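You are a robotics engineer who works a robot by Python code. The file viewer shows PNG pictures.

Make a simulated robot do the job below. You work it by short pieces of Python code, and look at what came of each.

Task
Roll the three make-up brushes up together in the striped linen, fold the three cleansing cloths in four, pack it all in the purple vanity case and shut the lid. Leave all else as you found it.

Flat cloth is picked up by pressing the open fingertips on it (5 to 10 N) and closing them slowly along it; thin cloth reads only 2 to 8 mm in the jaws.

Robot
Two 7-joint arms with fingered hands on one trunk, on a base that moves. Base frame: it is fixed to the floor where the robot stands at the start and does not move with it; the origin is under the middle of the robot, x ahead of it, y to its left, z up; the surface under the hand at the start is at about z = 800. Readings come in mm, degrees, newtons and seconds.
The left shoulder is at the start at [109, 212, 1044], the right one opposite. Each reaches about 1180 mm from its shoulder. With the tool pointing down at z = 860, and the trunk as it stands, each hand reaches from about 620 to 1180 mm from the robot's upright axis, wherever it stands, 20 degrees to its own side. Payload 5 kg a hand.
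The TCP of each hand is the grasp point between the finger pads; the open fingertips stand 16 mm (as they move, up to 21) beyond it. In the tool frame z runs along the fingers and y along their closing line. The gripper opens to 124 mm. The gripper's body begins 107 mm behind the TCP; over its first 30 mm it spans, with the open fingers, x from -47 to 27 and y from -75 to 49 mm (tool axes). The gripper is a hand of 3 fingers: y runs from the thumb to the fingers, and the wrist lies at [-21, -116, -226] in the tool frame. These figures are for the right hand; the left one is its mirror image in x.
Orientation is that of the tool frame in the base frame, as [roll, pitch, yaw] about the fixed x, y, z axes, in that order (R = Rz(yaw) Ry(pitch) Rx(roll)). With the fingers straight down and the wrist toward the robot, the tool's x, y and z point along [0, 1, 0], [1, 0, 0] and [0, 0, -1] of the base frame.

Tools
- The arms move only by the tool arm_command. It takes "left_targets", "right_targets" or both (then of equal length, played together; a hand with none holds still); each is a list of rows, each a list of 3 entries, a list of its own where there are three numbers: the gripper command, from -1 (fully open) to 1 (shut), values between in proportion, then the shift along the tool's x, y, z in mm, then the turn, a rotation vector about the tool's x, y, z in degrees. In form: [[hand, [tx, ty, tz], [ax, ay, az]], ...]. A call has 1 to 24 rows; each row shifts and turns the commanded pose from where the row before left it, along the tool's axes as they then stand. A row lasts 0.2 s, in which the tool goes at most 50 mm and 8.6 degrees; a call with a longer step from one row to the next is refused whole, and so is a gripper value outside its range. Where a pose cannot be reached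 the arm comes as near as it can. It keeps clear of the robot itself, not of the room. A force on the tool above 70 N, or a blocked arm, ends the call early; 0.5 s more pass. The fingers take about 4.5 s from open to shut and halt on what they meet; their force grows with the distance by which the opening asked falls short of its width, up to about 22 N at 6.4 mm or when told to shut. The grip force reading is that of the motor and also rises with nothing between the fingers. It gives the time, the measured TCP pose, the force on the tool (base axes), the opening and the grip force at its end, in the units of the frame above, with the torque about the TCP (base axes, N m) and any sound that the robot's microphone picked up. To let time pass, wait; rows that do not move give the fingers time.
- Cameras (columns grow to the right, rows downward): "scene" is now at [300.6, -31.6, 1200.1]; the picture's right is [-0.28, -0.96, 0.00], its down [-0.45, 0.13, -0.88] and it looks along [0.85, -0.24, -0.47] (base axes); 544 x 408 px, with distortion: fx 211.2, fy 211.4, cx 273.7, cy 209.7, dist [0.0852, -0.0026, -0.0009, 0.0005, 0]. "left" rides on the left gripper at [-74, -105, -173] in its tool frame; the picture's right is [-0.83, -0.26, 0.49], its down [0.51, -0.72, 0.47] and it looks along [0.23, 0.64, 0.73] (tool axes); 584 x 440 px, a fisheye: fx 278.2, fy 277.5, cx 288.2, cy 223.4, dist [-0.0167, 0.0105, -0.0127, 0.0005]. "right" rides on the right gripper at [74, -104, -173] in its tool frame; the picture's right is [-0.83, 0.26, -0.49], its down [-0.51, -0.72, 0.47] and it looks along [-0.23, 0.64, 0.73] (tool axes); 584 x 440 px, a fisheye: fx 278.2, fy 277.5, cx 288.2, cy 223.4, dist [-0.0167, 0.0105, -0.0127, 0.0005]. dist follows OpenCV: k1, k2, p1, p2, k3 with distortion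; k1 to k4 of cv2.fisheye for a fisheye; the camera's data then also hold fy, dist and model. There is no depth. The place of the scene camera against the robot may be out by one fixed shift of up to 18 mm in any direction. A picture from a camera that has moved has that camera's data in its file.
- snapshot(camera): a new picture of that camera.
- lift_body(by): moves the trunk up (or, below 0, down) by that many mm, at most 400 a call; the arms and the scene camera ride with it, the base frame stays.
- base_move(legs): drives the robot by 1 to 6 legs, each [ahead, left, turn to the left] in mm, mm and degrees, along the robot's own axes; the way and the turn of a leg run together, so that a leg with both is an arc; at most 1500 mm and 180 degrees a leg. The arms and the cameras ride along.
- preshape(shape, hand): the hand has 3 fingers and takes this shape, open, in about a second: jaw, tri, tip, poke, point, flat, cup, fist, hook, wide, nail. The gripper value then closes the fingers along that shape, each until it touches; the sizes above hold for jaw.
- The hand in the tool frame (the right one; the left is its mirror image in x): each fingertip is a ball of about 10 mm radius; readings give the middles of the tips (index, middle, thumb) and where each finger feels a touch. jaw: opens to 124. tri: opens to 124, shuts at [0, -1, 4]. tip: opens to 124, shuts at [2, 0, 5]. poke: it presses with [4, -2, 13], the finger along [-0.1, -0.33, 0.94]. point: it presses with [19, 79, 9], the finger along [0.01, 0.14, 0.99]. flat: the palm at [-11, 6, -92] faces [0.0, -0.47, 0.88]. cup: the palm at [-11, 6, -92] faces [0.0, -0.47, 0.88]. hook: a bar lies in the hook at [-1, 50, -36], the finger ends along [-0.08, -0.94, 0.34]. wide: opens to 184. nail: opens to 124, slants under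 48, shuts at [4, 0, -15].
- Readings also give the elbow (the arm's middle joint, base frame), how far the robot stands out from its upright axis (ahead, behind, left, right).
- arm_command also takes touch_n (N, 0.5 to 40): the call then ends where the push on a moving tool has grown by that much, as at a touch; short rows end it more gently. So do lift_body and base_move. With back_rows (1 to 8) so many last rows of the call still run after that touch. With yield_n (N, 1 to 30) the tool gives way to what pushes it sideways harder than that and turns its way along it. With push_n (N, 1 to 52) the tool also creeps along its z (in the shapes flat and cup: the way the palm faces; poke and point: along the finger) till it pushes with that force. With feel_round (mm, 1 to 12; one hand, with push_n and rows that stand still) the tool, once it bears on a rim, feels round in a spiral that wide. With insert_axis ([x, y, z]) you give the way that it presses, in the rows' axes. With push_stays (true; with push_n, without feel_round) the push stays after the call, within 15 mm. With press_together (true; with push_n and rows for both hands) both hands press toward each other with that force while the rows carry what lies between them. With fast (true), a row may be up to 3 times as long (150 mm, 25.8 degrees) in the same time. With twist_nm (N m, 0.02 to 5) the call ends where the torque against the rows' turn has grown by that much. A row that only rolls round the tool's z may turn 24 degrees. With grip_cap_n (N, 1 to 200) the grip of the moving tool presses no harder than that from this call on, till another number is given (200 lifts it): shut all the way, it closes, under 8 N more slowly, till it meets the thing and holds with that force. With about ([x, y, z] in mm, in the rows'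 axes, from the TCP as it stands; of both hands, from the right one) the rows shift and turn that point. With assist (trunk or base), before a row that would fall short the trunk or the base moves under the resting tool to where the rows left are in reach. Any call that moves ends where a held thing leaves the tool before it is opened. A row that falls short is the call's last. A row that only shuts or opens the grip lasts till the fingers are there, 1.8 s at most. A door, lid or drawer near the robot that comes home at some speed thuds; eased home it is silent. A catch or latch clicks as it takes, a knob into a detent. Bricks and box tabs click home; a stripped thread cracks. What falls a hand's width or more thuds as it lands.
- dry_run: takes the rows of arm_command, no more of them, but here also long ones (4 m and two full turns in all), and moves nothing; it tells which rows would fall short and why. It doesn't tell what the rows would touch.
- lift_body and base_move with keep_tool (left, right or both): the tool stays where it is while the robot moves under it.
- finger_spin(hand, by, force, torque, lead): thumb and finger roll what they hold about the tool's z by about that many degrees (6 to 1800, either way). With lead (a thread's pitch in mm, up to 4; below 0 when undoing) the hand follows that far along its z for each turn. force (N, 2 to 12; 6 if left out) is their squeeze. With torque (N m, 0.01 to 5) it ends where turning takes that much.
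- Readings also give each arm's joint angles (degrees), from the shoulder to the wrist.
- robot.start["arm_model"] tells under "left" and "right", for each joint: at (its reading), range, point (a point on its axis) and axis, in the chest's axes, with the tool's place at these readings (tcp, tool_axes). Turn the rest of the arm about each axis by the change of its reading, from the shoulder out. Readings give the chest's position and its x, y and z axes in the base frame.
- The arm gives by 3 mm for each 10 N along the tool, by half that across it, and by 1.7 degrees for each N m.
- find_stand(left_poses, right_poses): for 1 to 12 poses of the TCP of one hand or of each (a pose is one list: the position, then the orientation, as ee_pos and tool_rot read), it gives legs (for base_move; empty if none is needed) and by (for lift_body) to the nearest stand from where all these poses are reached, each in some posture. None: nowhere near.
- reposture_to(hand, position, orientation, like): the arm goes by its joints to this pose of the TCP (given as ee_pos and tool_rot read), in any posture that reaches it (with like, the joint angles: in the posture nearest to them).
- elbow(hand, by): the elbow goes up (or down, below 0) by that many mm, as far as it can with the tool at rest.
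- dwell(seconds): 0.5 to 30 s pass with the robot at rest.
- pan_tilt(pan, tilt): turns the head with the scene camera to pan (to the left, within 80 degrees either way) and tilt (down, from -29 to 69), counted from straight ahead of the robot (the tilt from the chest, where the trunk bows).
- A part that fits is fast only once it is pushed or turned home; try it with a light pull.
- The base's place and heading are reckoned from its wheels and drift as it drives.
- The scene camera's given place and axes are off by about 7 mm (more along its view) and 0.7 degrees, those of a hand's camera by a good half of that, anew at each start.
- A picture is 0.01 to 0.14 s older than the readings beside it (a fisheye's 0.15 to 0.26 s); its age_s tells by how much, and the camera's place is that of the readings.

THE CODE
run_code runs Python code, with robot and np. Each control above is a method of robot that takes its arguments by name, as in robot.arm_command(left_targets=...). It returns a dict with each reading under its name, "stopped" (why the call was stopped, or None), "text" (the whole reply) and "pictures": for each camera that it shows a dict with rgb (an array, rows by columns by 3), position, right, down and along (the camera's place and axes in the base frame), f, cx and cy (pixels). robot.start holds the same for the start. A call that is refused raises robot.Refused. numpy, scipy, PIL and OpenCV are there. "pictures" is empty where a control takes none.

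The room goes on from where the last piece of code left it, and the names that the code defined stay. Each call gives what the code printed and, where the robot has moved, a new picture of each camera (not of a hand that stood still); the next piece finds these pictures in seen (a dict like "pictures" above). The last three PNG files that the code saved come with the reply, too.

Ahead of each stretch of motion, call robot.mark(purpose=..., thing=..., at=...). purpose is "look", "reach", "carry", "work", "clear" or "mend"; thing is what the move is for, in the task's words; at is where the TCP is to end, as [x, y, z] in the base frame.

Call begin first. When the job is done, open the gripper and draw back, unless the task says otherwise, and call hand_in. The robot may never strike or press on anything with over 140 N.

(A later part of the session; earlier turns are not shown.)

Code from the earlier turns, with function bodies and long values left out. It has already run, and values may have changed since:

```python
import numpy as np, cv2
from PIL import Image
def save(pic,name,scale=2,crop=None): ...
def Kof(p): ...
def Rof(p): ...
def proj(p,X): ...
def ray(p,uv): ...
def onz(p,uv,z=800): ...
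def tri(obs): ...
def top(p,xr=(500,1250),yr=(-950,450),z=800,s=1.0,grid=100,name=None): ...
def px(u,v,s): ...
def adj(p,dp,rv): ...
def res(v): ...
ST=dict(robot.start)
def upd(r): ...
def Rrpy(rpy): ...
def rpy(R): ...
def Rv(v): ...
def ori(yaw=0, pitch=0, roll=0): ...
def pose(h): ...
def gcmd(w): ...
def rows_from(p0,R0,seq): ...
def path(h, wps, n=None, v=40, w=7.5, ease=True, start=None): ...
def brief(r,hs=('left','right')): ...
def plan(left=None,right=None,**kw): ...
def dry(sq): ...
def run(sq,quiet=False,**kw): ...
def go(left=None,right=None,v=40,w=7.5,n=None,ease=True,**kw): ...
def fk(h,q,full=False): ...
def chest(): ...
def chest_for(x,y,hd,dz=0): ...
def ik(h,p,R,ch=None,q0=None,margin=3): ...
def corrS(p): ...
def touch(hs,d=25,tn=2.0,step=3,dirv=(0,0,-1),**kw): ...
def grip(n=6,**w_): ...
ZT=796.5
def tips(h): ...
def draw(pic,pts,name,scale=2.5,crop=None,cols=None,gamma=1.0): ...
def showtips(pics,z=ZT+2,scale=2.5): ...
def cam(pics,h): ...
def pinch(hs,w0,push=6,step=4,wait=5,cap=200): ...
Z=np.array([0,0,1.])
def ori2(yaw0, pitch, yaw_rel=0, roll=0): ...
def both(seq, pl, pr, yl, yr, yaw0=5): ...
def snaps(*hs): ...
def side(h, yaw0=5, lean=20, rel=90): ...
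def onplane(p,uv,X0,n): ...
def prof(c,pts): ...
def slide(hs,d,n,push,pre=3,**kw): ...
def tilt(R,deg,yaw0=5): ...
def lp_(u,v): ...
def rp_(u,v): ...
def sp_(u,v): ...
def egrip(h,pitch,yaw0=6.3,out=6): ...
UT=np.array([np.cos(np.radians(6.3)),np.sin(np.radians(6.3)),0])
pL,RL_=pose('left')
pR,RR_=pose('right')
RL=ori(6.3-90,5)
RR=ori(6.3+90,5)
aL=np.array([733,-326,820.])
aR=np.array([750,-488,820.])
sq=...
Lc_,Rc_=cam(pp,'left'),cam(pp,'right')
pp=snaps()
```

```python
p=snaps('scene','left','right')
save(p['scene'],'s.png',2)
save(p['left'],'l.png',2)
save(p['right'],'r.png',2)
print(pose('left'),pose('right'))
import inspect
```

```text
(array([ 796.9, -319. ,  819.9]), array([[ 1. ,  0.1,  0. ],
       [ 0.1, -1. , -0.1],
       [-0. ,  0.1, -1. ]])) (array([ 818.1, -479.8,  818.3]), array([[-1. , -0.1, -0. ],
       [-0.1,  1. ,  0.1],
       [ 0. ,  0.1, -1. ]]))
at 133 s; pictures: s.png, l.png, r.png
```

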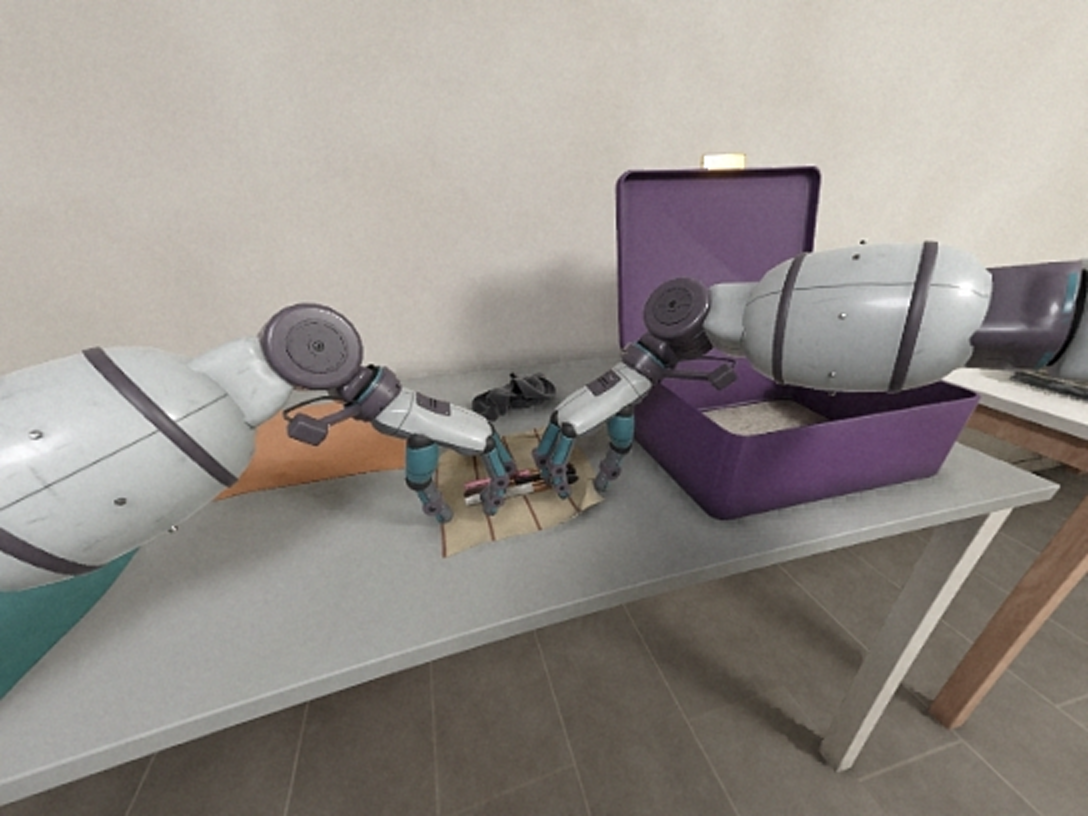

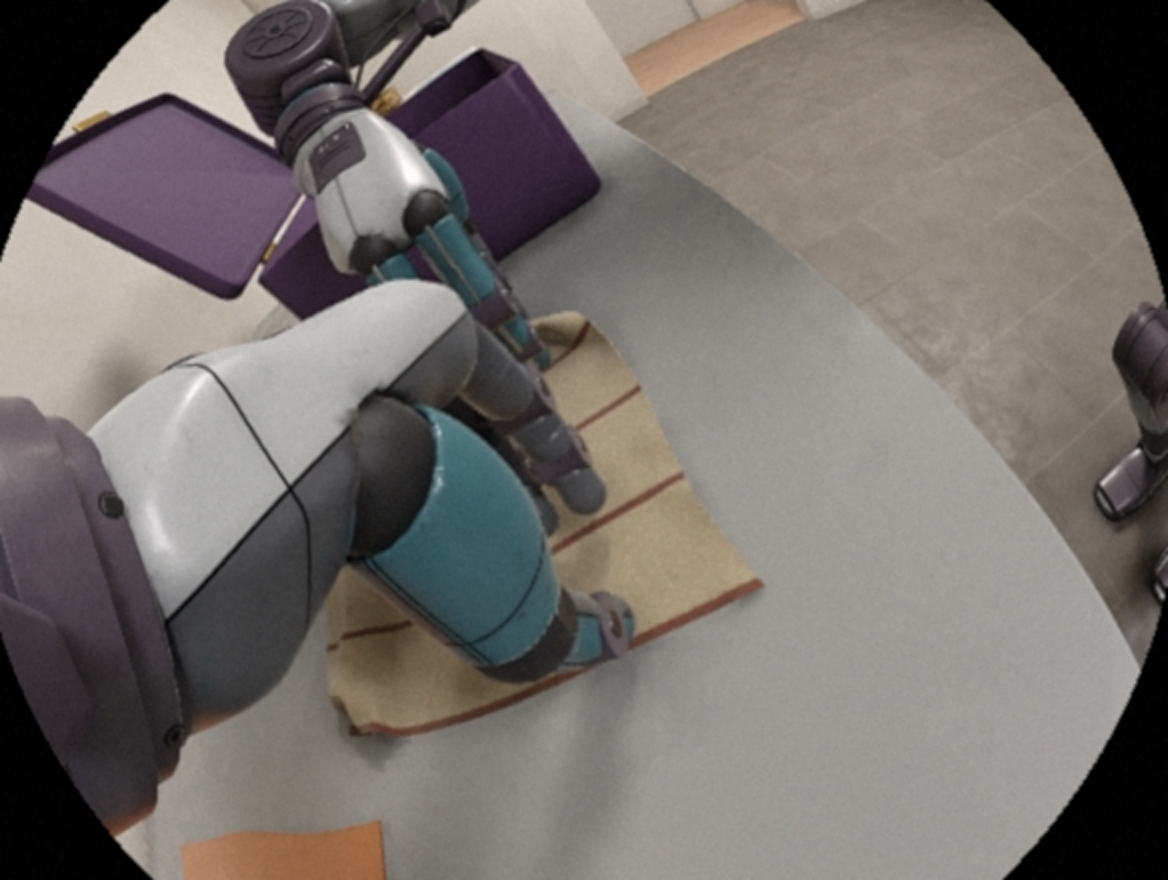

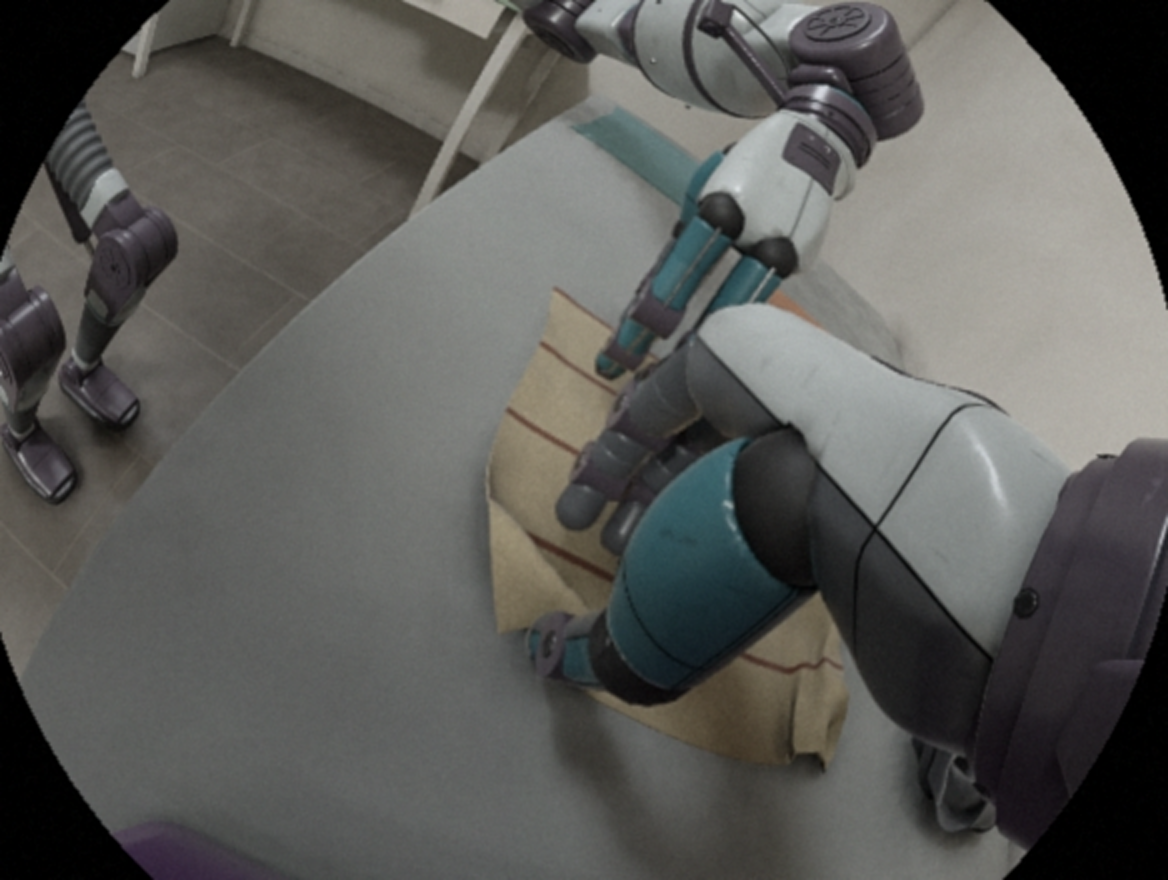

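```python
draw(cam(p,'right'),[], 'r.png',5,(200,200,380,380),gamma=0.7)
draw(cam(p,'left'),[], 'l.png',5,(220,120,400,300),gamma=0.8)
draw(cam(p,'scene'),[], 's.png',7,(200,200,340,290),gamma=0.8)
print(tips('left'),tips('right'))
print({k:v for k,v in ST.items() if 'joint' in k or 'robot' in k})
```

```text
[[ 792.  -346.2  816.8]
 [ 816.1 -345.   816.3]
 [ 794.3 -290.   813.5]] [[ 807.  -452.9  815.7]
 [ 829.6 -450.5  816.7]
 [ 821.4 -508.9  812.5]]
{'left_joint angles': [108.6, 31.6, -64.1, 96.1, 95.5, -70.9, -30.8], 'right_joint angles': [-40.9, 125.5, 72.8, 93.9, 134.6, -59.7, -66.8], 'robot x, y, heading': [51.8, -341.0, 5.4], "left joints allow a turn about the tool's z of": [150.0, -190.0], "right joints allow a turn about the tool's z of": [210.0, -130.0]}
at 133 s; pictures: r.png, l.png, s.png
```

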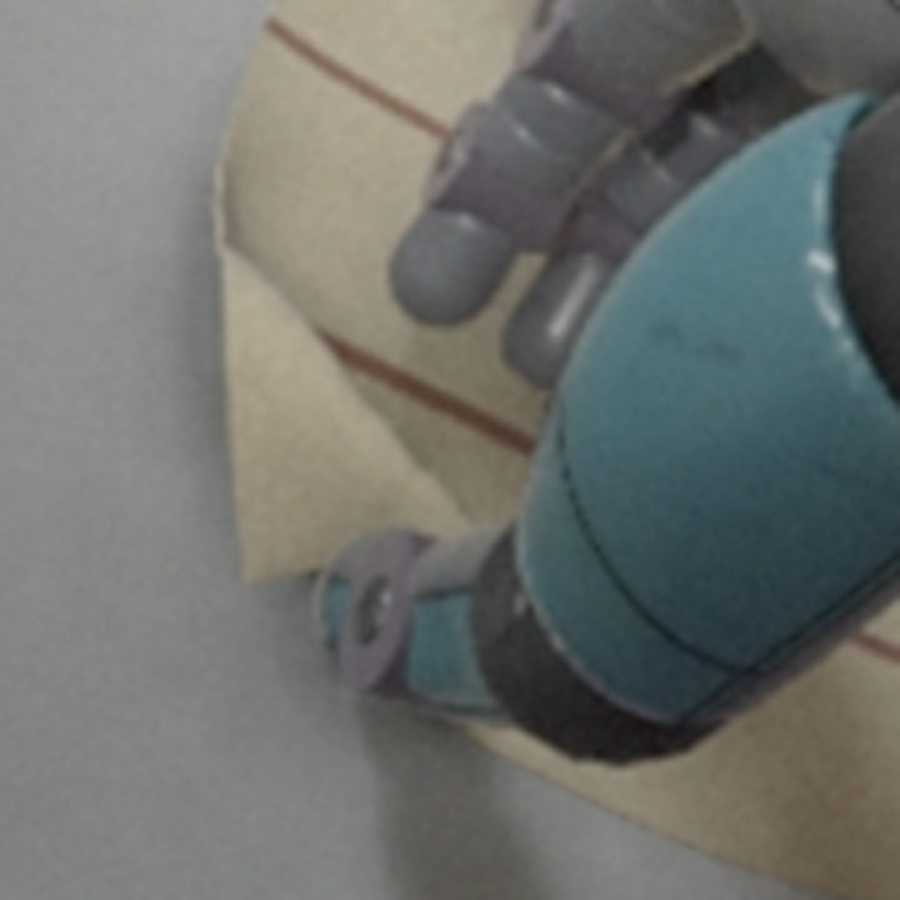

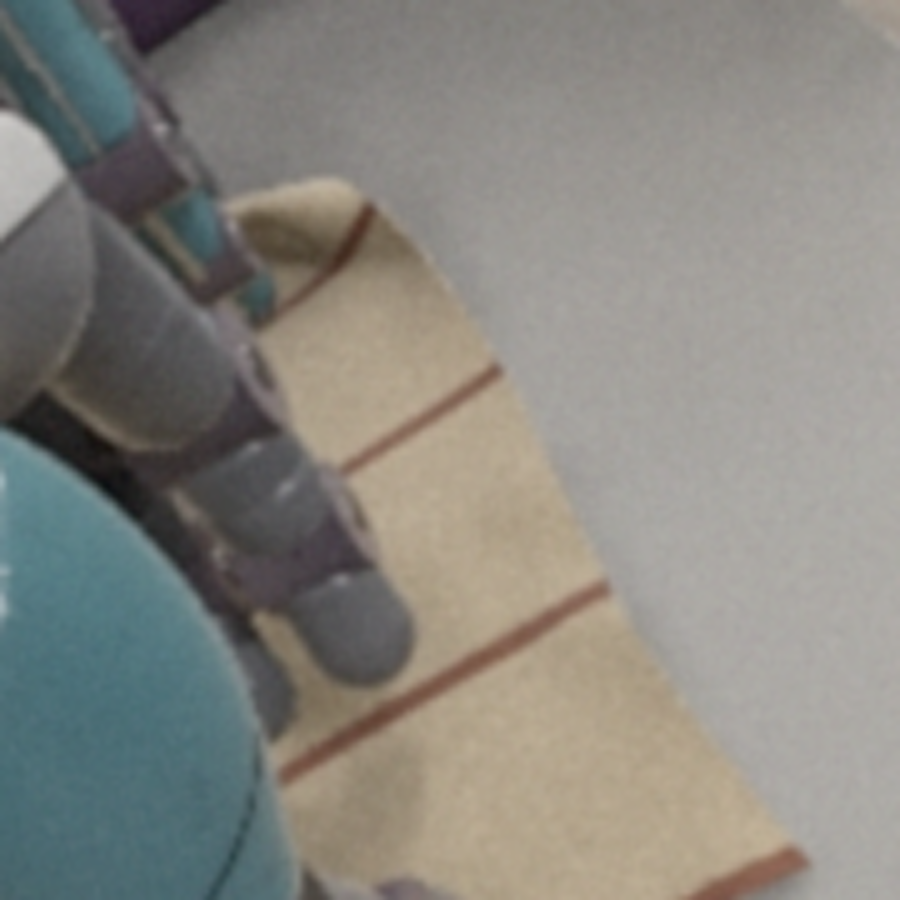

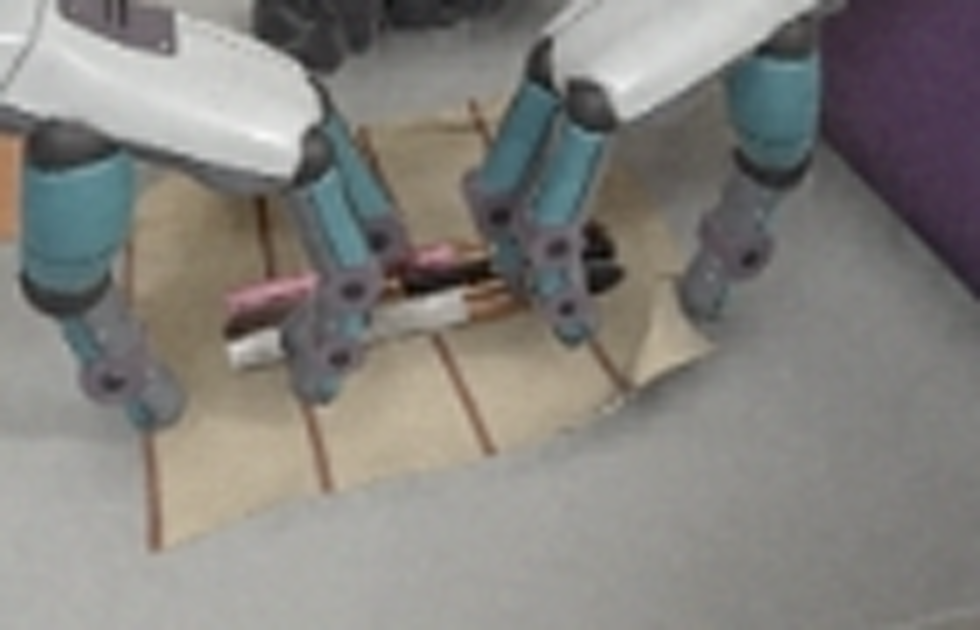

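```python
cr,cs,cl=cam(p,'right'),cam(p,'scene'),cam(p,'left')
def rr(u,v): return (200+u/5-.5,200+v/5-.5)
def ss(u,v): return (200+u/7-.5,200+v/7-.5)
def ll(u,v): return (220+u/5-.5,120+v/5-.5)
for nm,a,b in [('A',rr(225,245),ss(632,390)),('B',rr(245,580),ss(715,348)),('C',rr(470,525),ss(670,275))]:
    print(nm,tri([(cr,a),(cs,b)]))
print('A3',tri([(cr,rr(225,245)),(cl,ll(372,207))]))
print('stripe3',tri([(cr,rr(268,20)),(cl,ll(498,370))]),tri([(cr,rr(268,20)),(cs,ss(490,455))]))
print('thumb',tri([(cr,rr(380,630)),(cs,ss(703,297))]))
```

```text
A (array([ 774. , -470. ,  808.4]), [0.1, 0.1])
B (array([ 803.5, -512.9,  798.1]), [0.3, 0.3])
C (array([ 823.9, -498.5,  821.8]), [0.2, 0.2])
A3 (array([ 772.1, -468.4,  805.5]), [2.1, 2.1])
stripe3 (array([ 757.6, -410.1,  796.5]), [1.6, 1.6]) (array([ 759.3, -413. ,  799.8]), [0.2, 0.2])
thumb (array([ 822.7, -513.5,  808.6]), [0.7, 0.7])
at 133 s; pictures: none, as the robot has not moved
```

```python
robot.mark(purpose='mend',thing='striped linen',at=[768,-483,816])
pR,RR=pose('right')
th=tips('right')[2]-pR
a=np.array([806,-505,811.5])-th
r=go(right=[(a,RR)],n=3,ease=False)
r=touch('right',d=6,tn=1.5,step=2)
print(tips('right'))
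p=snaps('scene','left','right')
draw(cam(p,'right'),[], 'r.png',5,(200,200,380,380),gamma=0.7)
draw(cam(p,'scene'),[], 's.png',7,(200,200,340,290),gamma=0.8)
```

```text
t 134.0 stopped: None
  right [802.5, -476.5, 817.4] [174.9, -0.1, -173.6] F [-0.1, -0.3, -0.5] w 37.8 gf 0.1 elb [504.8, -892.1, 1095.9]
t 135.1 stopped: stopped in row 3 (right hand): the force on the tool changed by as much as was asked; the commanded pose now lies on the row's line, as far along as the tool got
  right [802.5, -476.6, 815.9] [174.9, -0.2, -173.6] F [0.1, 0.1, 0.0] w 37.3 gf 0.0 elb [505.0, -891.9, 1094.9]
[[ 791.4 -449.7  813.2]
 [ 814.1 -447.3  814.3]
 [ 805.4 -504.4  810. ]]
at 135 s; pictures: scene, right, r.png, s.png
```

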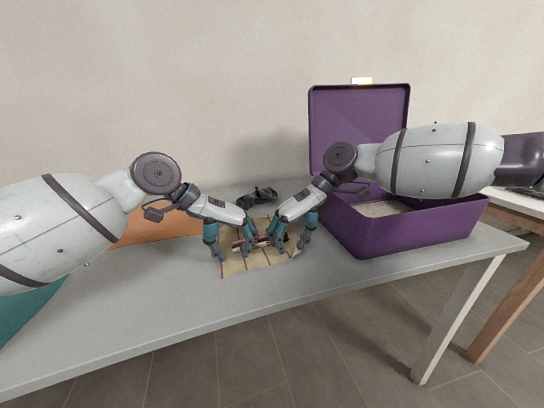

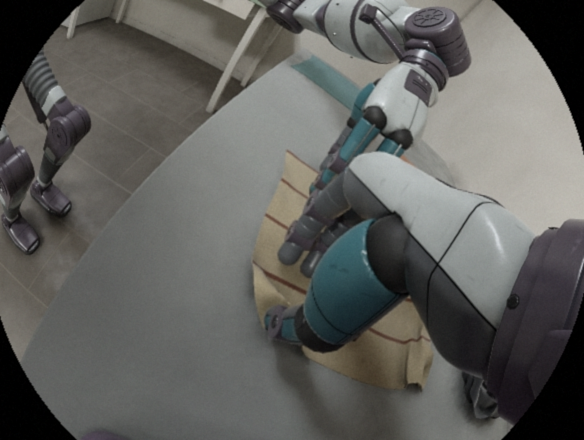

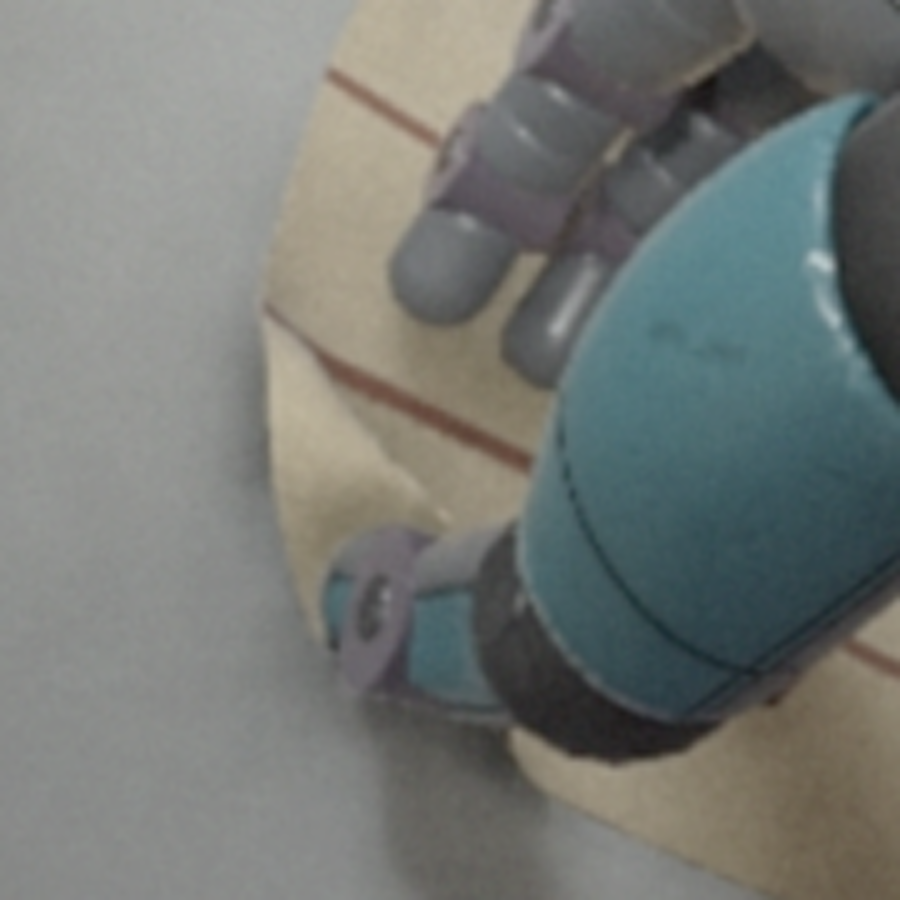

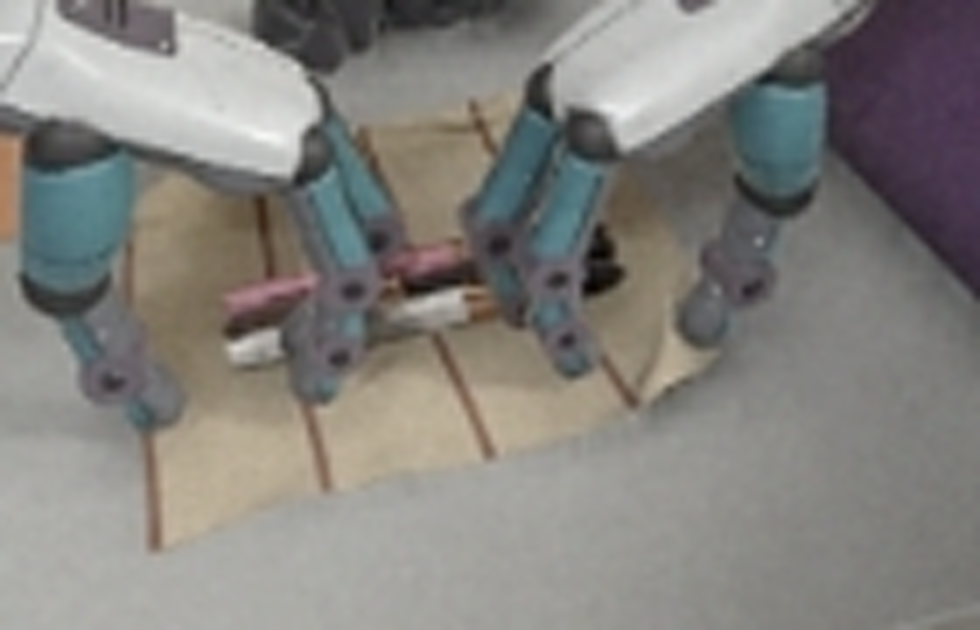

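```python
r=slide(['right'],[-34,-8,0],7,2.0,pre=2)
print(tips('right'))
p=snaps('scene','left','right')
draw(cam(p,'right'),[], 'r.png',5,(200,200,380,380),gamma=0.7)
draw(cam(p,'scene'),[], 's.png',7,(200,200,340,290),gamma=0.8)
draw(cam(p,'left'),[], 'l.png',5,(220,120,400,300),gamma=0.8)
```

```text
t 137.3 stopped: None
  right [768.2, -484.5, 816.1] [174.9, -0.1, -173.6] F [0.5, 0.6, 1.8] w 36.4 gf 0.1 elb [481.8, -912.2, 1097.0]
[[ 757.1 -457.6  813.4]
 [ 779.8 -455.2  814.5]
 [ 771.3 -512.8  809.6]]
at 137 s; pictures: scene, right, r.png, s.png, l.png
```

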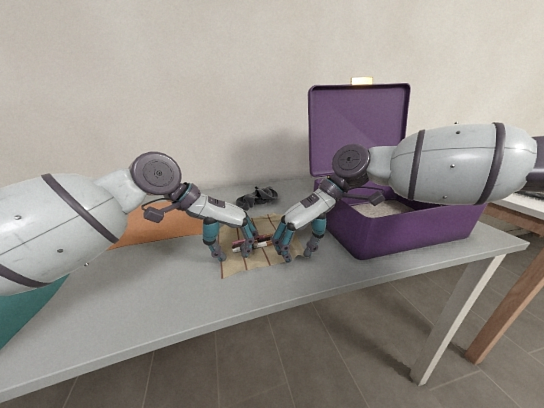

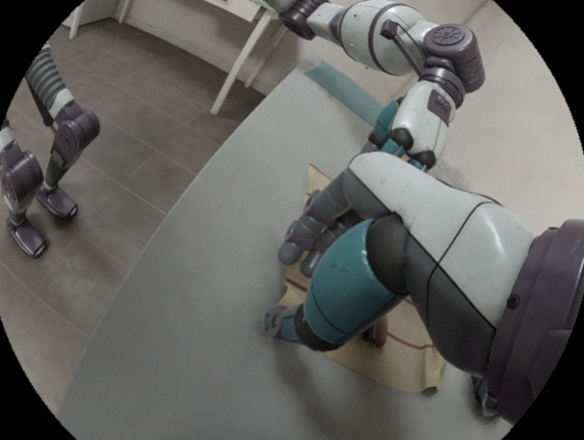

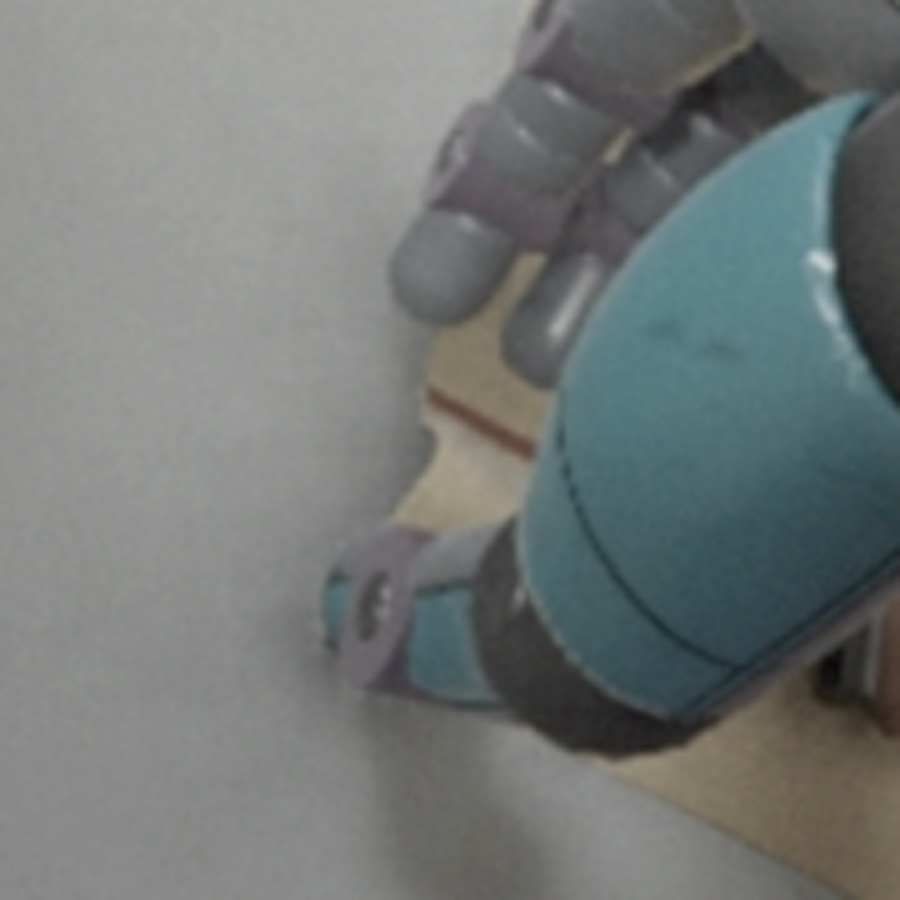

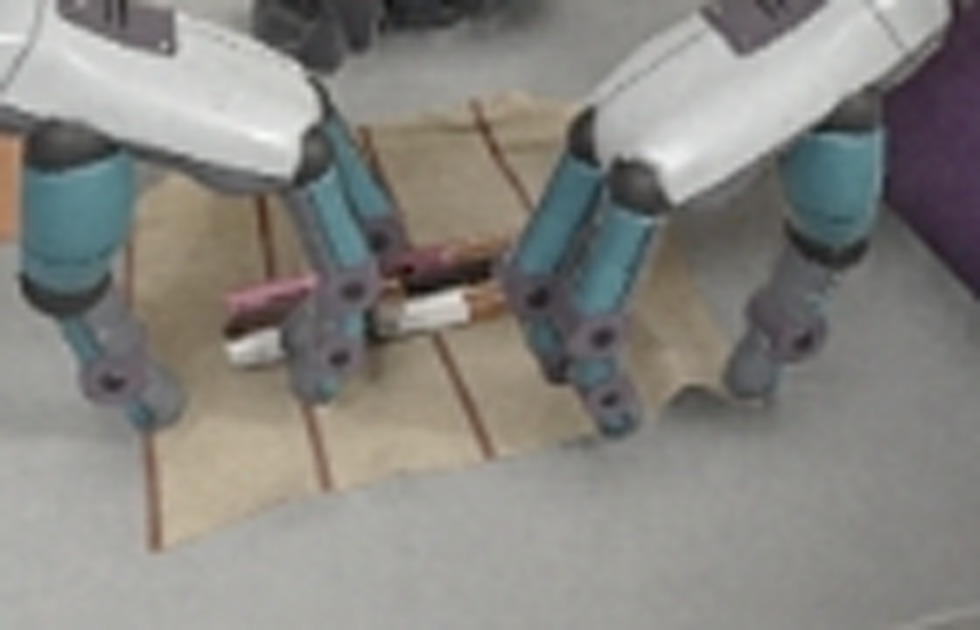

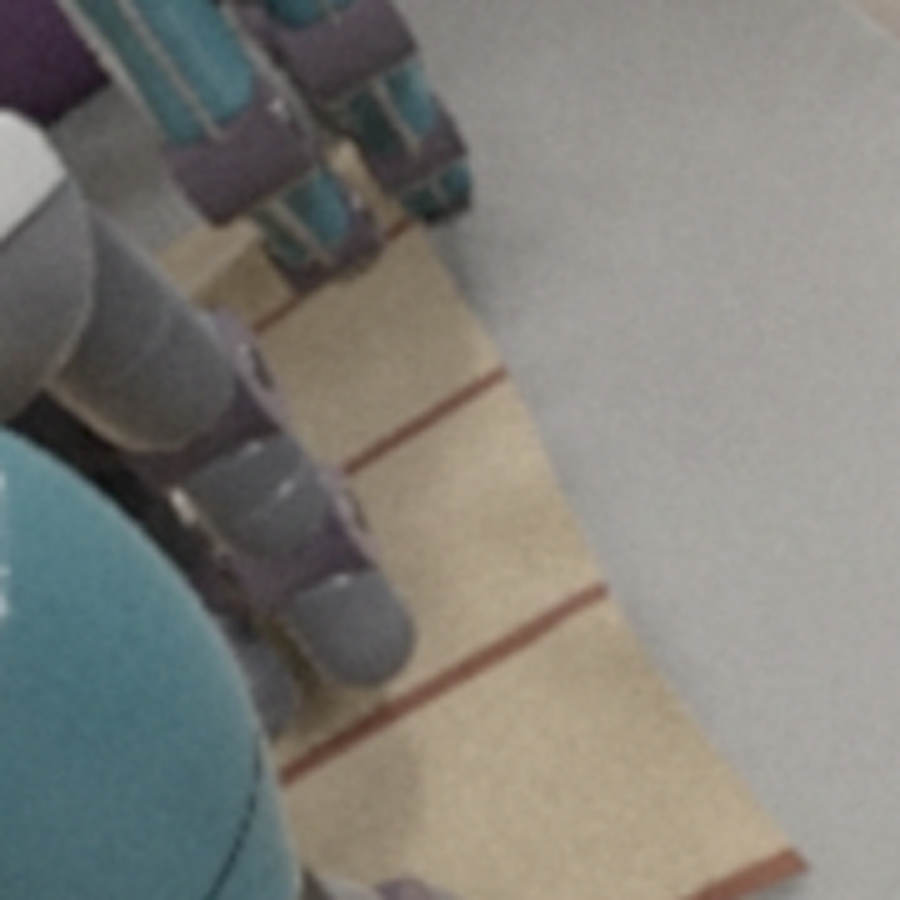

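```python
a=top(cam(p,'left'),(620,1020),(-580,-220),798,2.5,50)
b=top(cam(p,'right'),(620,1020),(-580,-220),798,2.5,50)
c=top(cam(p,'scene'),(620,1020),(-580,-220),798,2.5,50)
Image.fromarray(a).save('l.png');Image.fromarray(b).save('r.png');Image.fromarray(c).save('s.png')
```

```text
at 137 s; pictures: l.png, r.png, s.png
```

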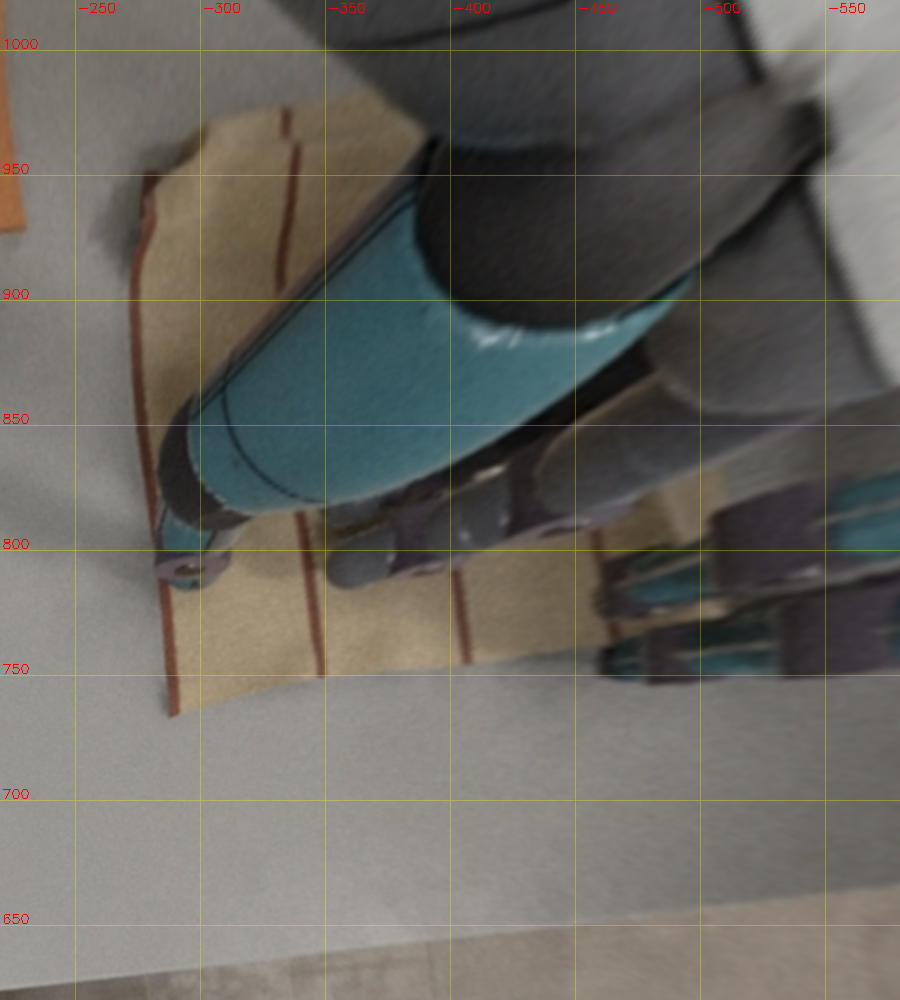

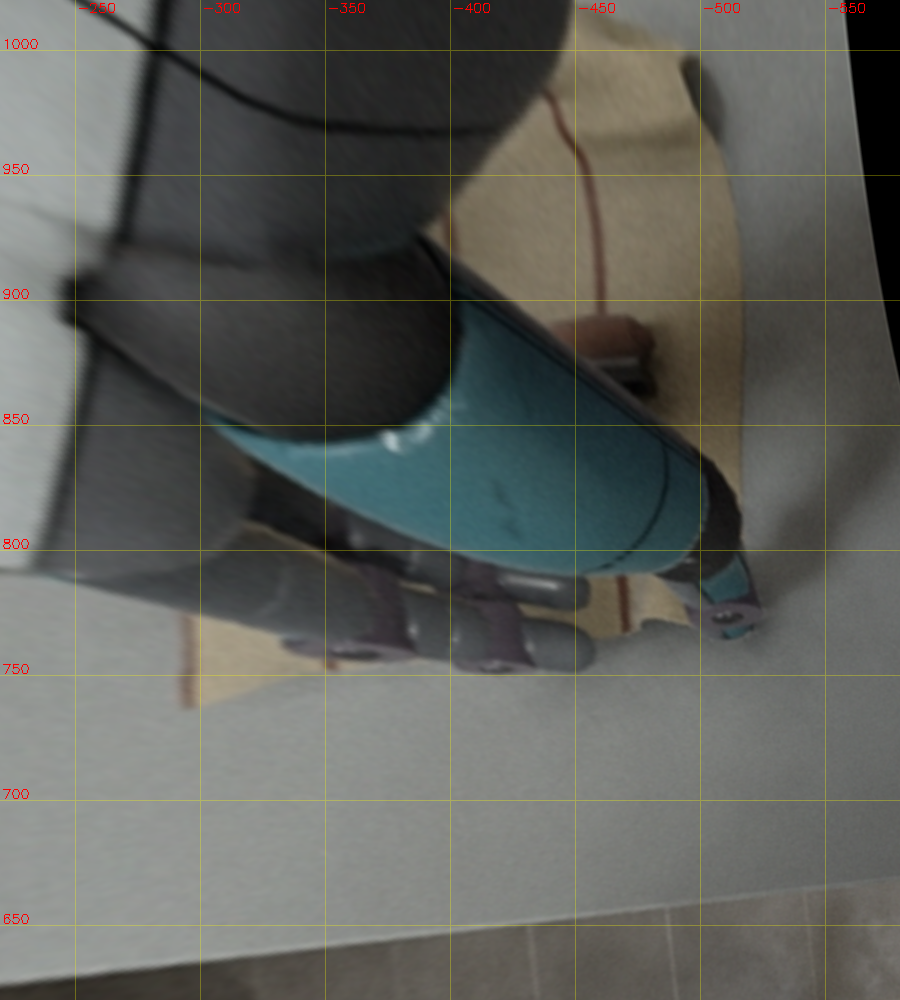

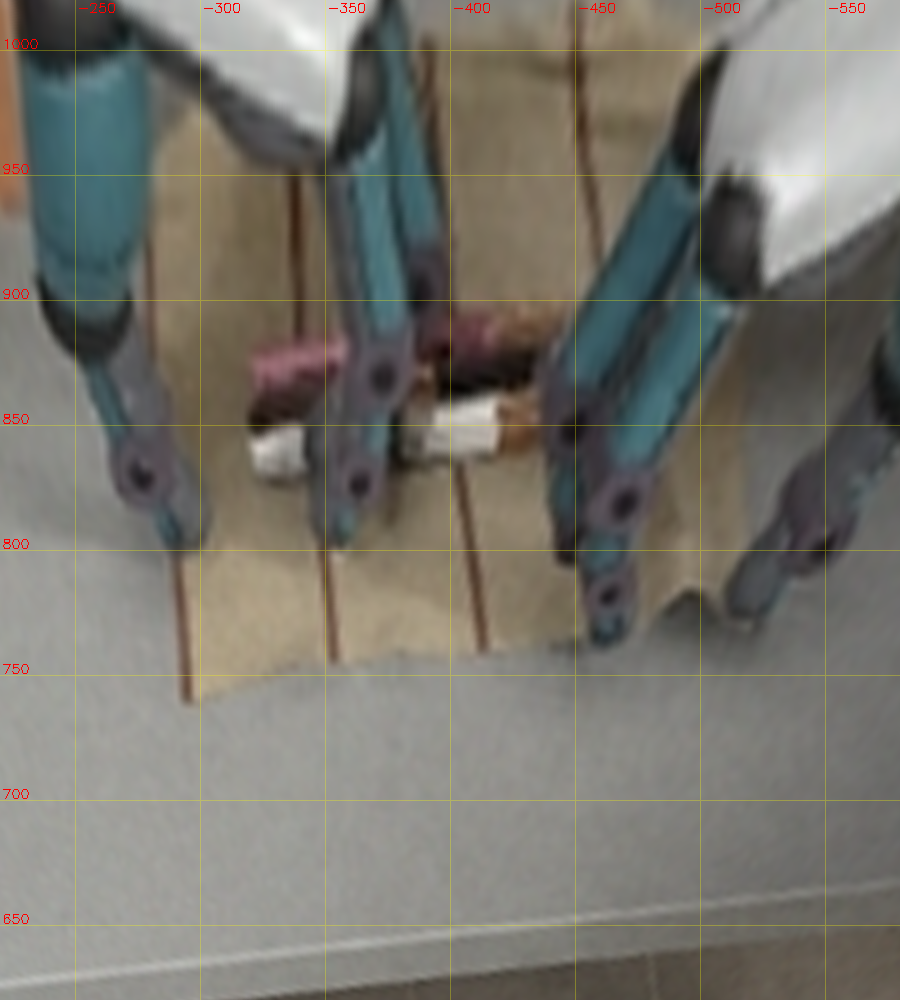

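```python
robot.mark(purpose='reach',thing='striped linen',at=[790,-400,816])
RL=pose('left')[1]; RR=pose('right')[1]
pl=pose('left')[0]; pr=pose('right')[0]
r=go(left=[(pl+[-4,-2,4],RL,gcmd(38)),([780,-328,824],RL),([779,-328,819.5],RL)],
     right=[(pr+[3,1,13],RR,gcmd(38)),([800,-473,827],RR),([801,-473,819.5],RR)],n=6,ease=False)
r=touch(['left','right'],d=5,tn=2,step=2.5)
print(tips('left'),tips('right'))
p=snaps('scene','left','right')
draw(cam(p,'scene'),[], 's.png',7,(200,200,340,290),gamma=0.8)
```

```text
t 139.0 stopped: None
  left [779.8, -327.9, 819.2] [175.9, 0.3, 6.3] F [-0.2, 0.0, -0.2] w 36.9 gf 0.1 elb [520.0, 137.9, 917.0]
  right [801.6, -473.3, 817.8] [174.8, -0.2, -173.6] F [-0.1, 0.2, -0.2] w 37.4 gf 0.1 elb [506.0, -890.9, 1097.9]
t 140.1 stopped: stopped in row 2 (right hand): the force on the tool changed by as much as was asked; the commanded pose now lies on the row's line, as far along as the tool got
  left [779.2, -328.2, 817.1] [175.8, 0.3, 6.2] F [0.3, 0.1, 0.2] w 36.9 gf 0.1 elb [519.9, 137.9, 915.0]
  right [801.4, -473.5, 816.2] [174.9, -0.2, -173.6] F [-0.2, -0.1, 0.2] w 37.6 gf 0.0 elb [506.0, -890.9, 1097.9]
[[ 774.6 -357.2  814.5]
 [ 798.2 -354.9  813.7]
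 [ 776.2 -298.9  810.8]] [[ 790.  -444.8  813.7]
 [ 813.1 -442.2  813.4]
 [ 805.5 -503.2  810.2]]
at 140 s; pictures: scene, right, left, s.png
```

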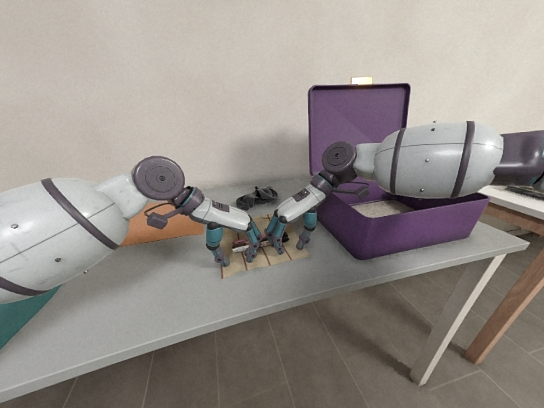

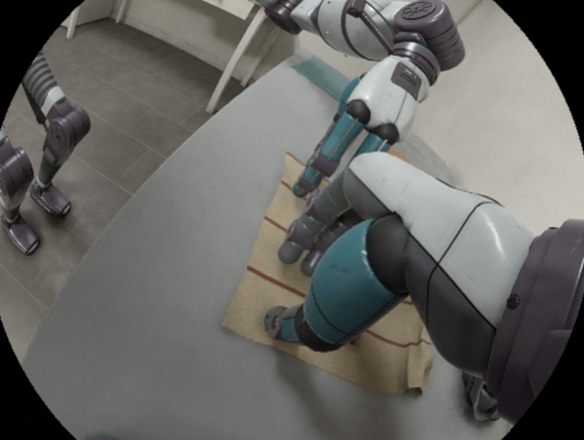

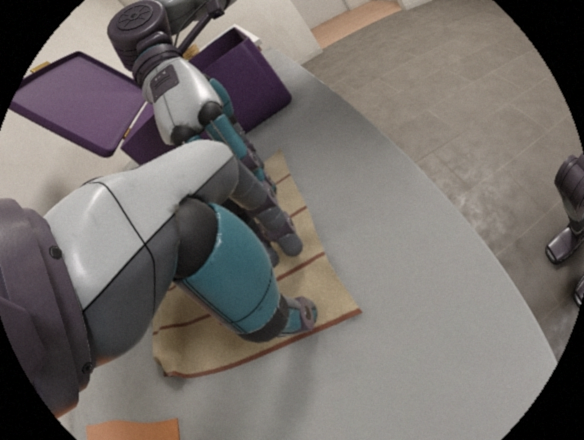

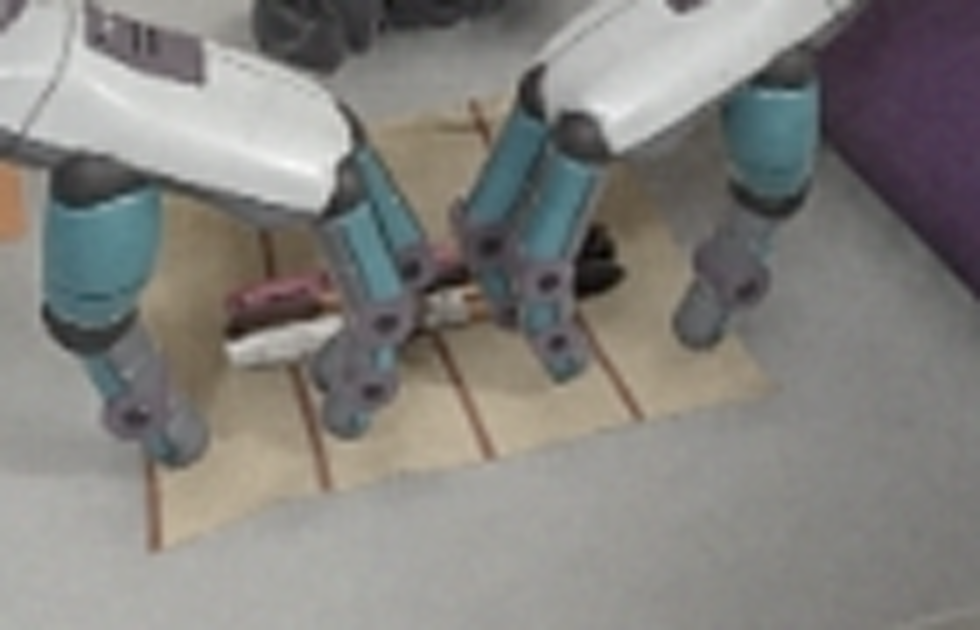

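```python
robot.mark(purpose='work',thing='striped linen',at=[790,-400,813])
r=pinch(['left','right'],37,push=6,step=4,wait=4)
p=snaps('scene','left','right')
draw(cam(p,'scene'),[], 's.png',7,(200,200,340,290),gamma=0.8)
draw(cam(p,'right'),[], 'r.png',4,(200,160,420,380),gamma=0.7)
draw(cam(p,'left'),[], 'l.png',4,(170,140,390,360),gamma=0.8)
```

```text
t 142.9 stopped: stopped in row 6 (left hand): the held thing left the tool; the commanded pose is now the measured one
  left [778.4, -331.1, 814.1] [175.9, 0.3, 6.2] F [-0.1, -3.6, 7.2] w 29.0 gf 0.1 elb [519.8, 136.0, 913.2]
  right [800.8, -470.5, 816.8] [175.0, -0.1, -173.6] F [-0.2, 2.0, 3.7] w 29.4 gf 0.1 elb [508.0, -889.2, 1099.1]
[[-8.7, 23.9, 5.1], [16.4, 23.9, 4.7], [0.1, -26.7, 2.8]] [None, None, [-5.1, -32.4, 16.1]]
[[8.0, 23.4, 5.1], [-14.5, 23.8, 4.7], [-1.3, -31.1, 4.8]] [None, None, [4.4, -35.5, 17.2]]
at 143 s; pictures: scene, right, left, s.png, r.png, l.png
```

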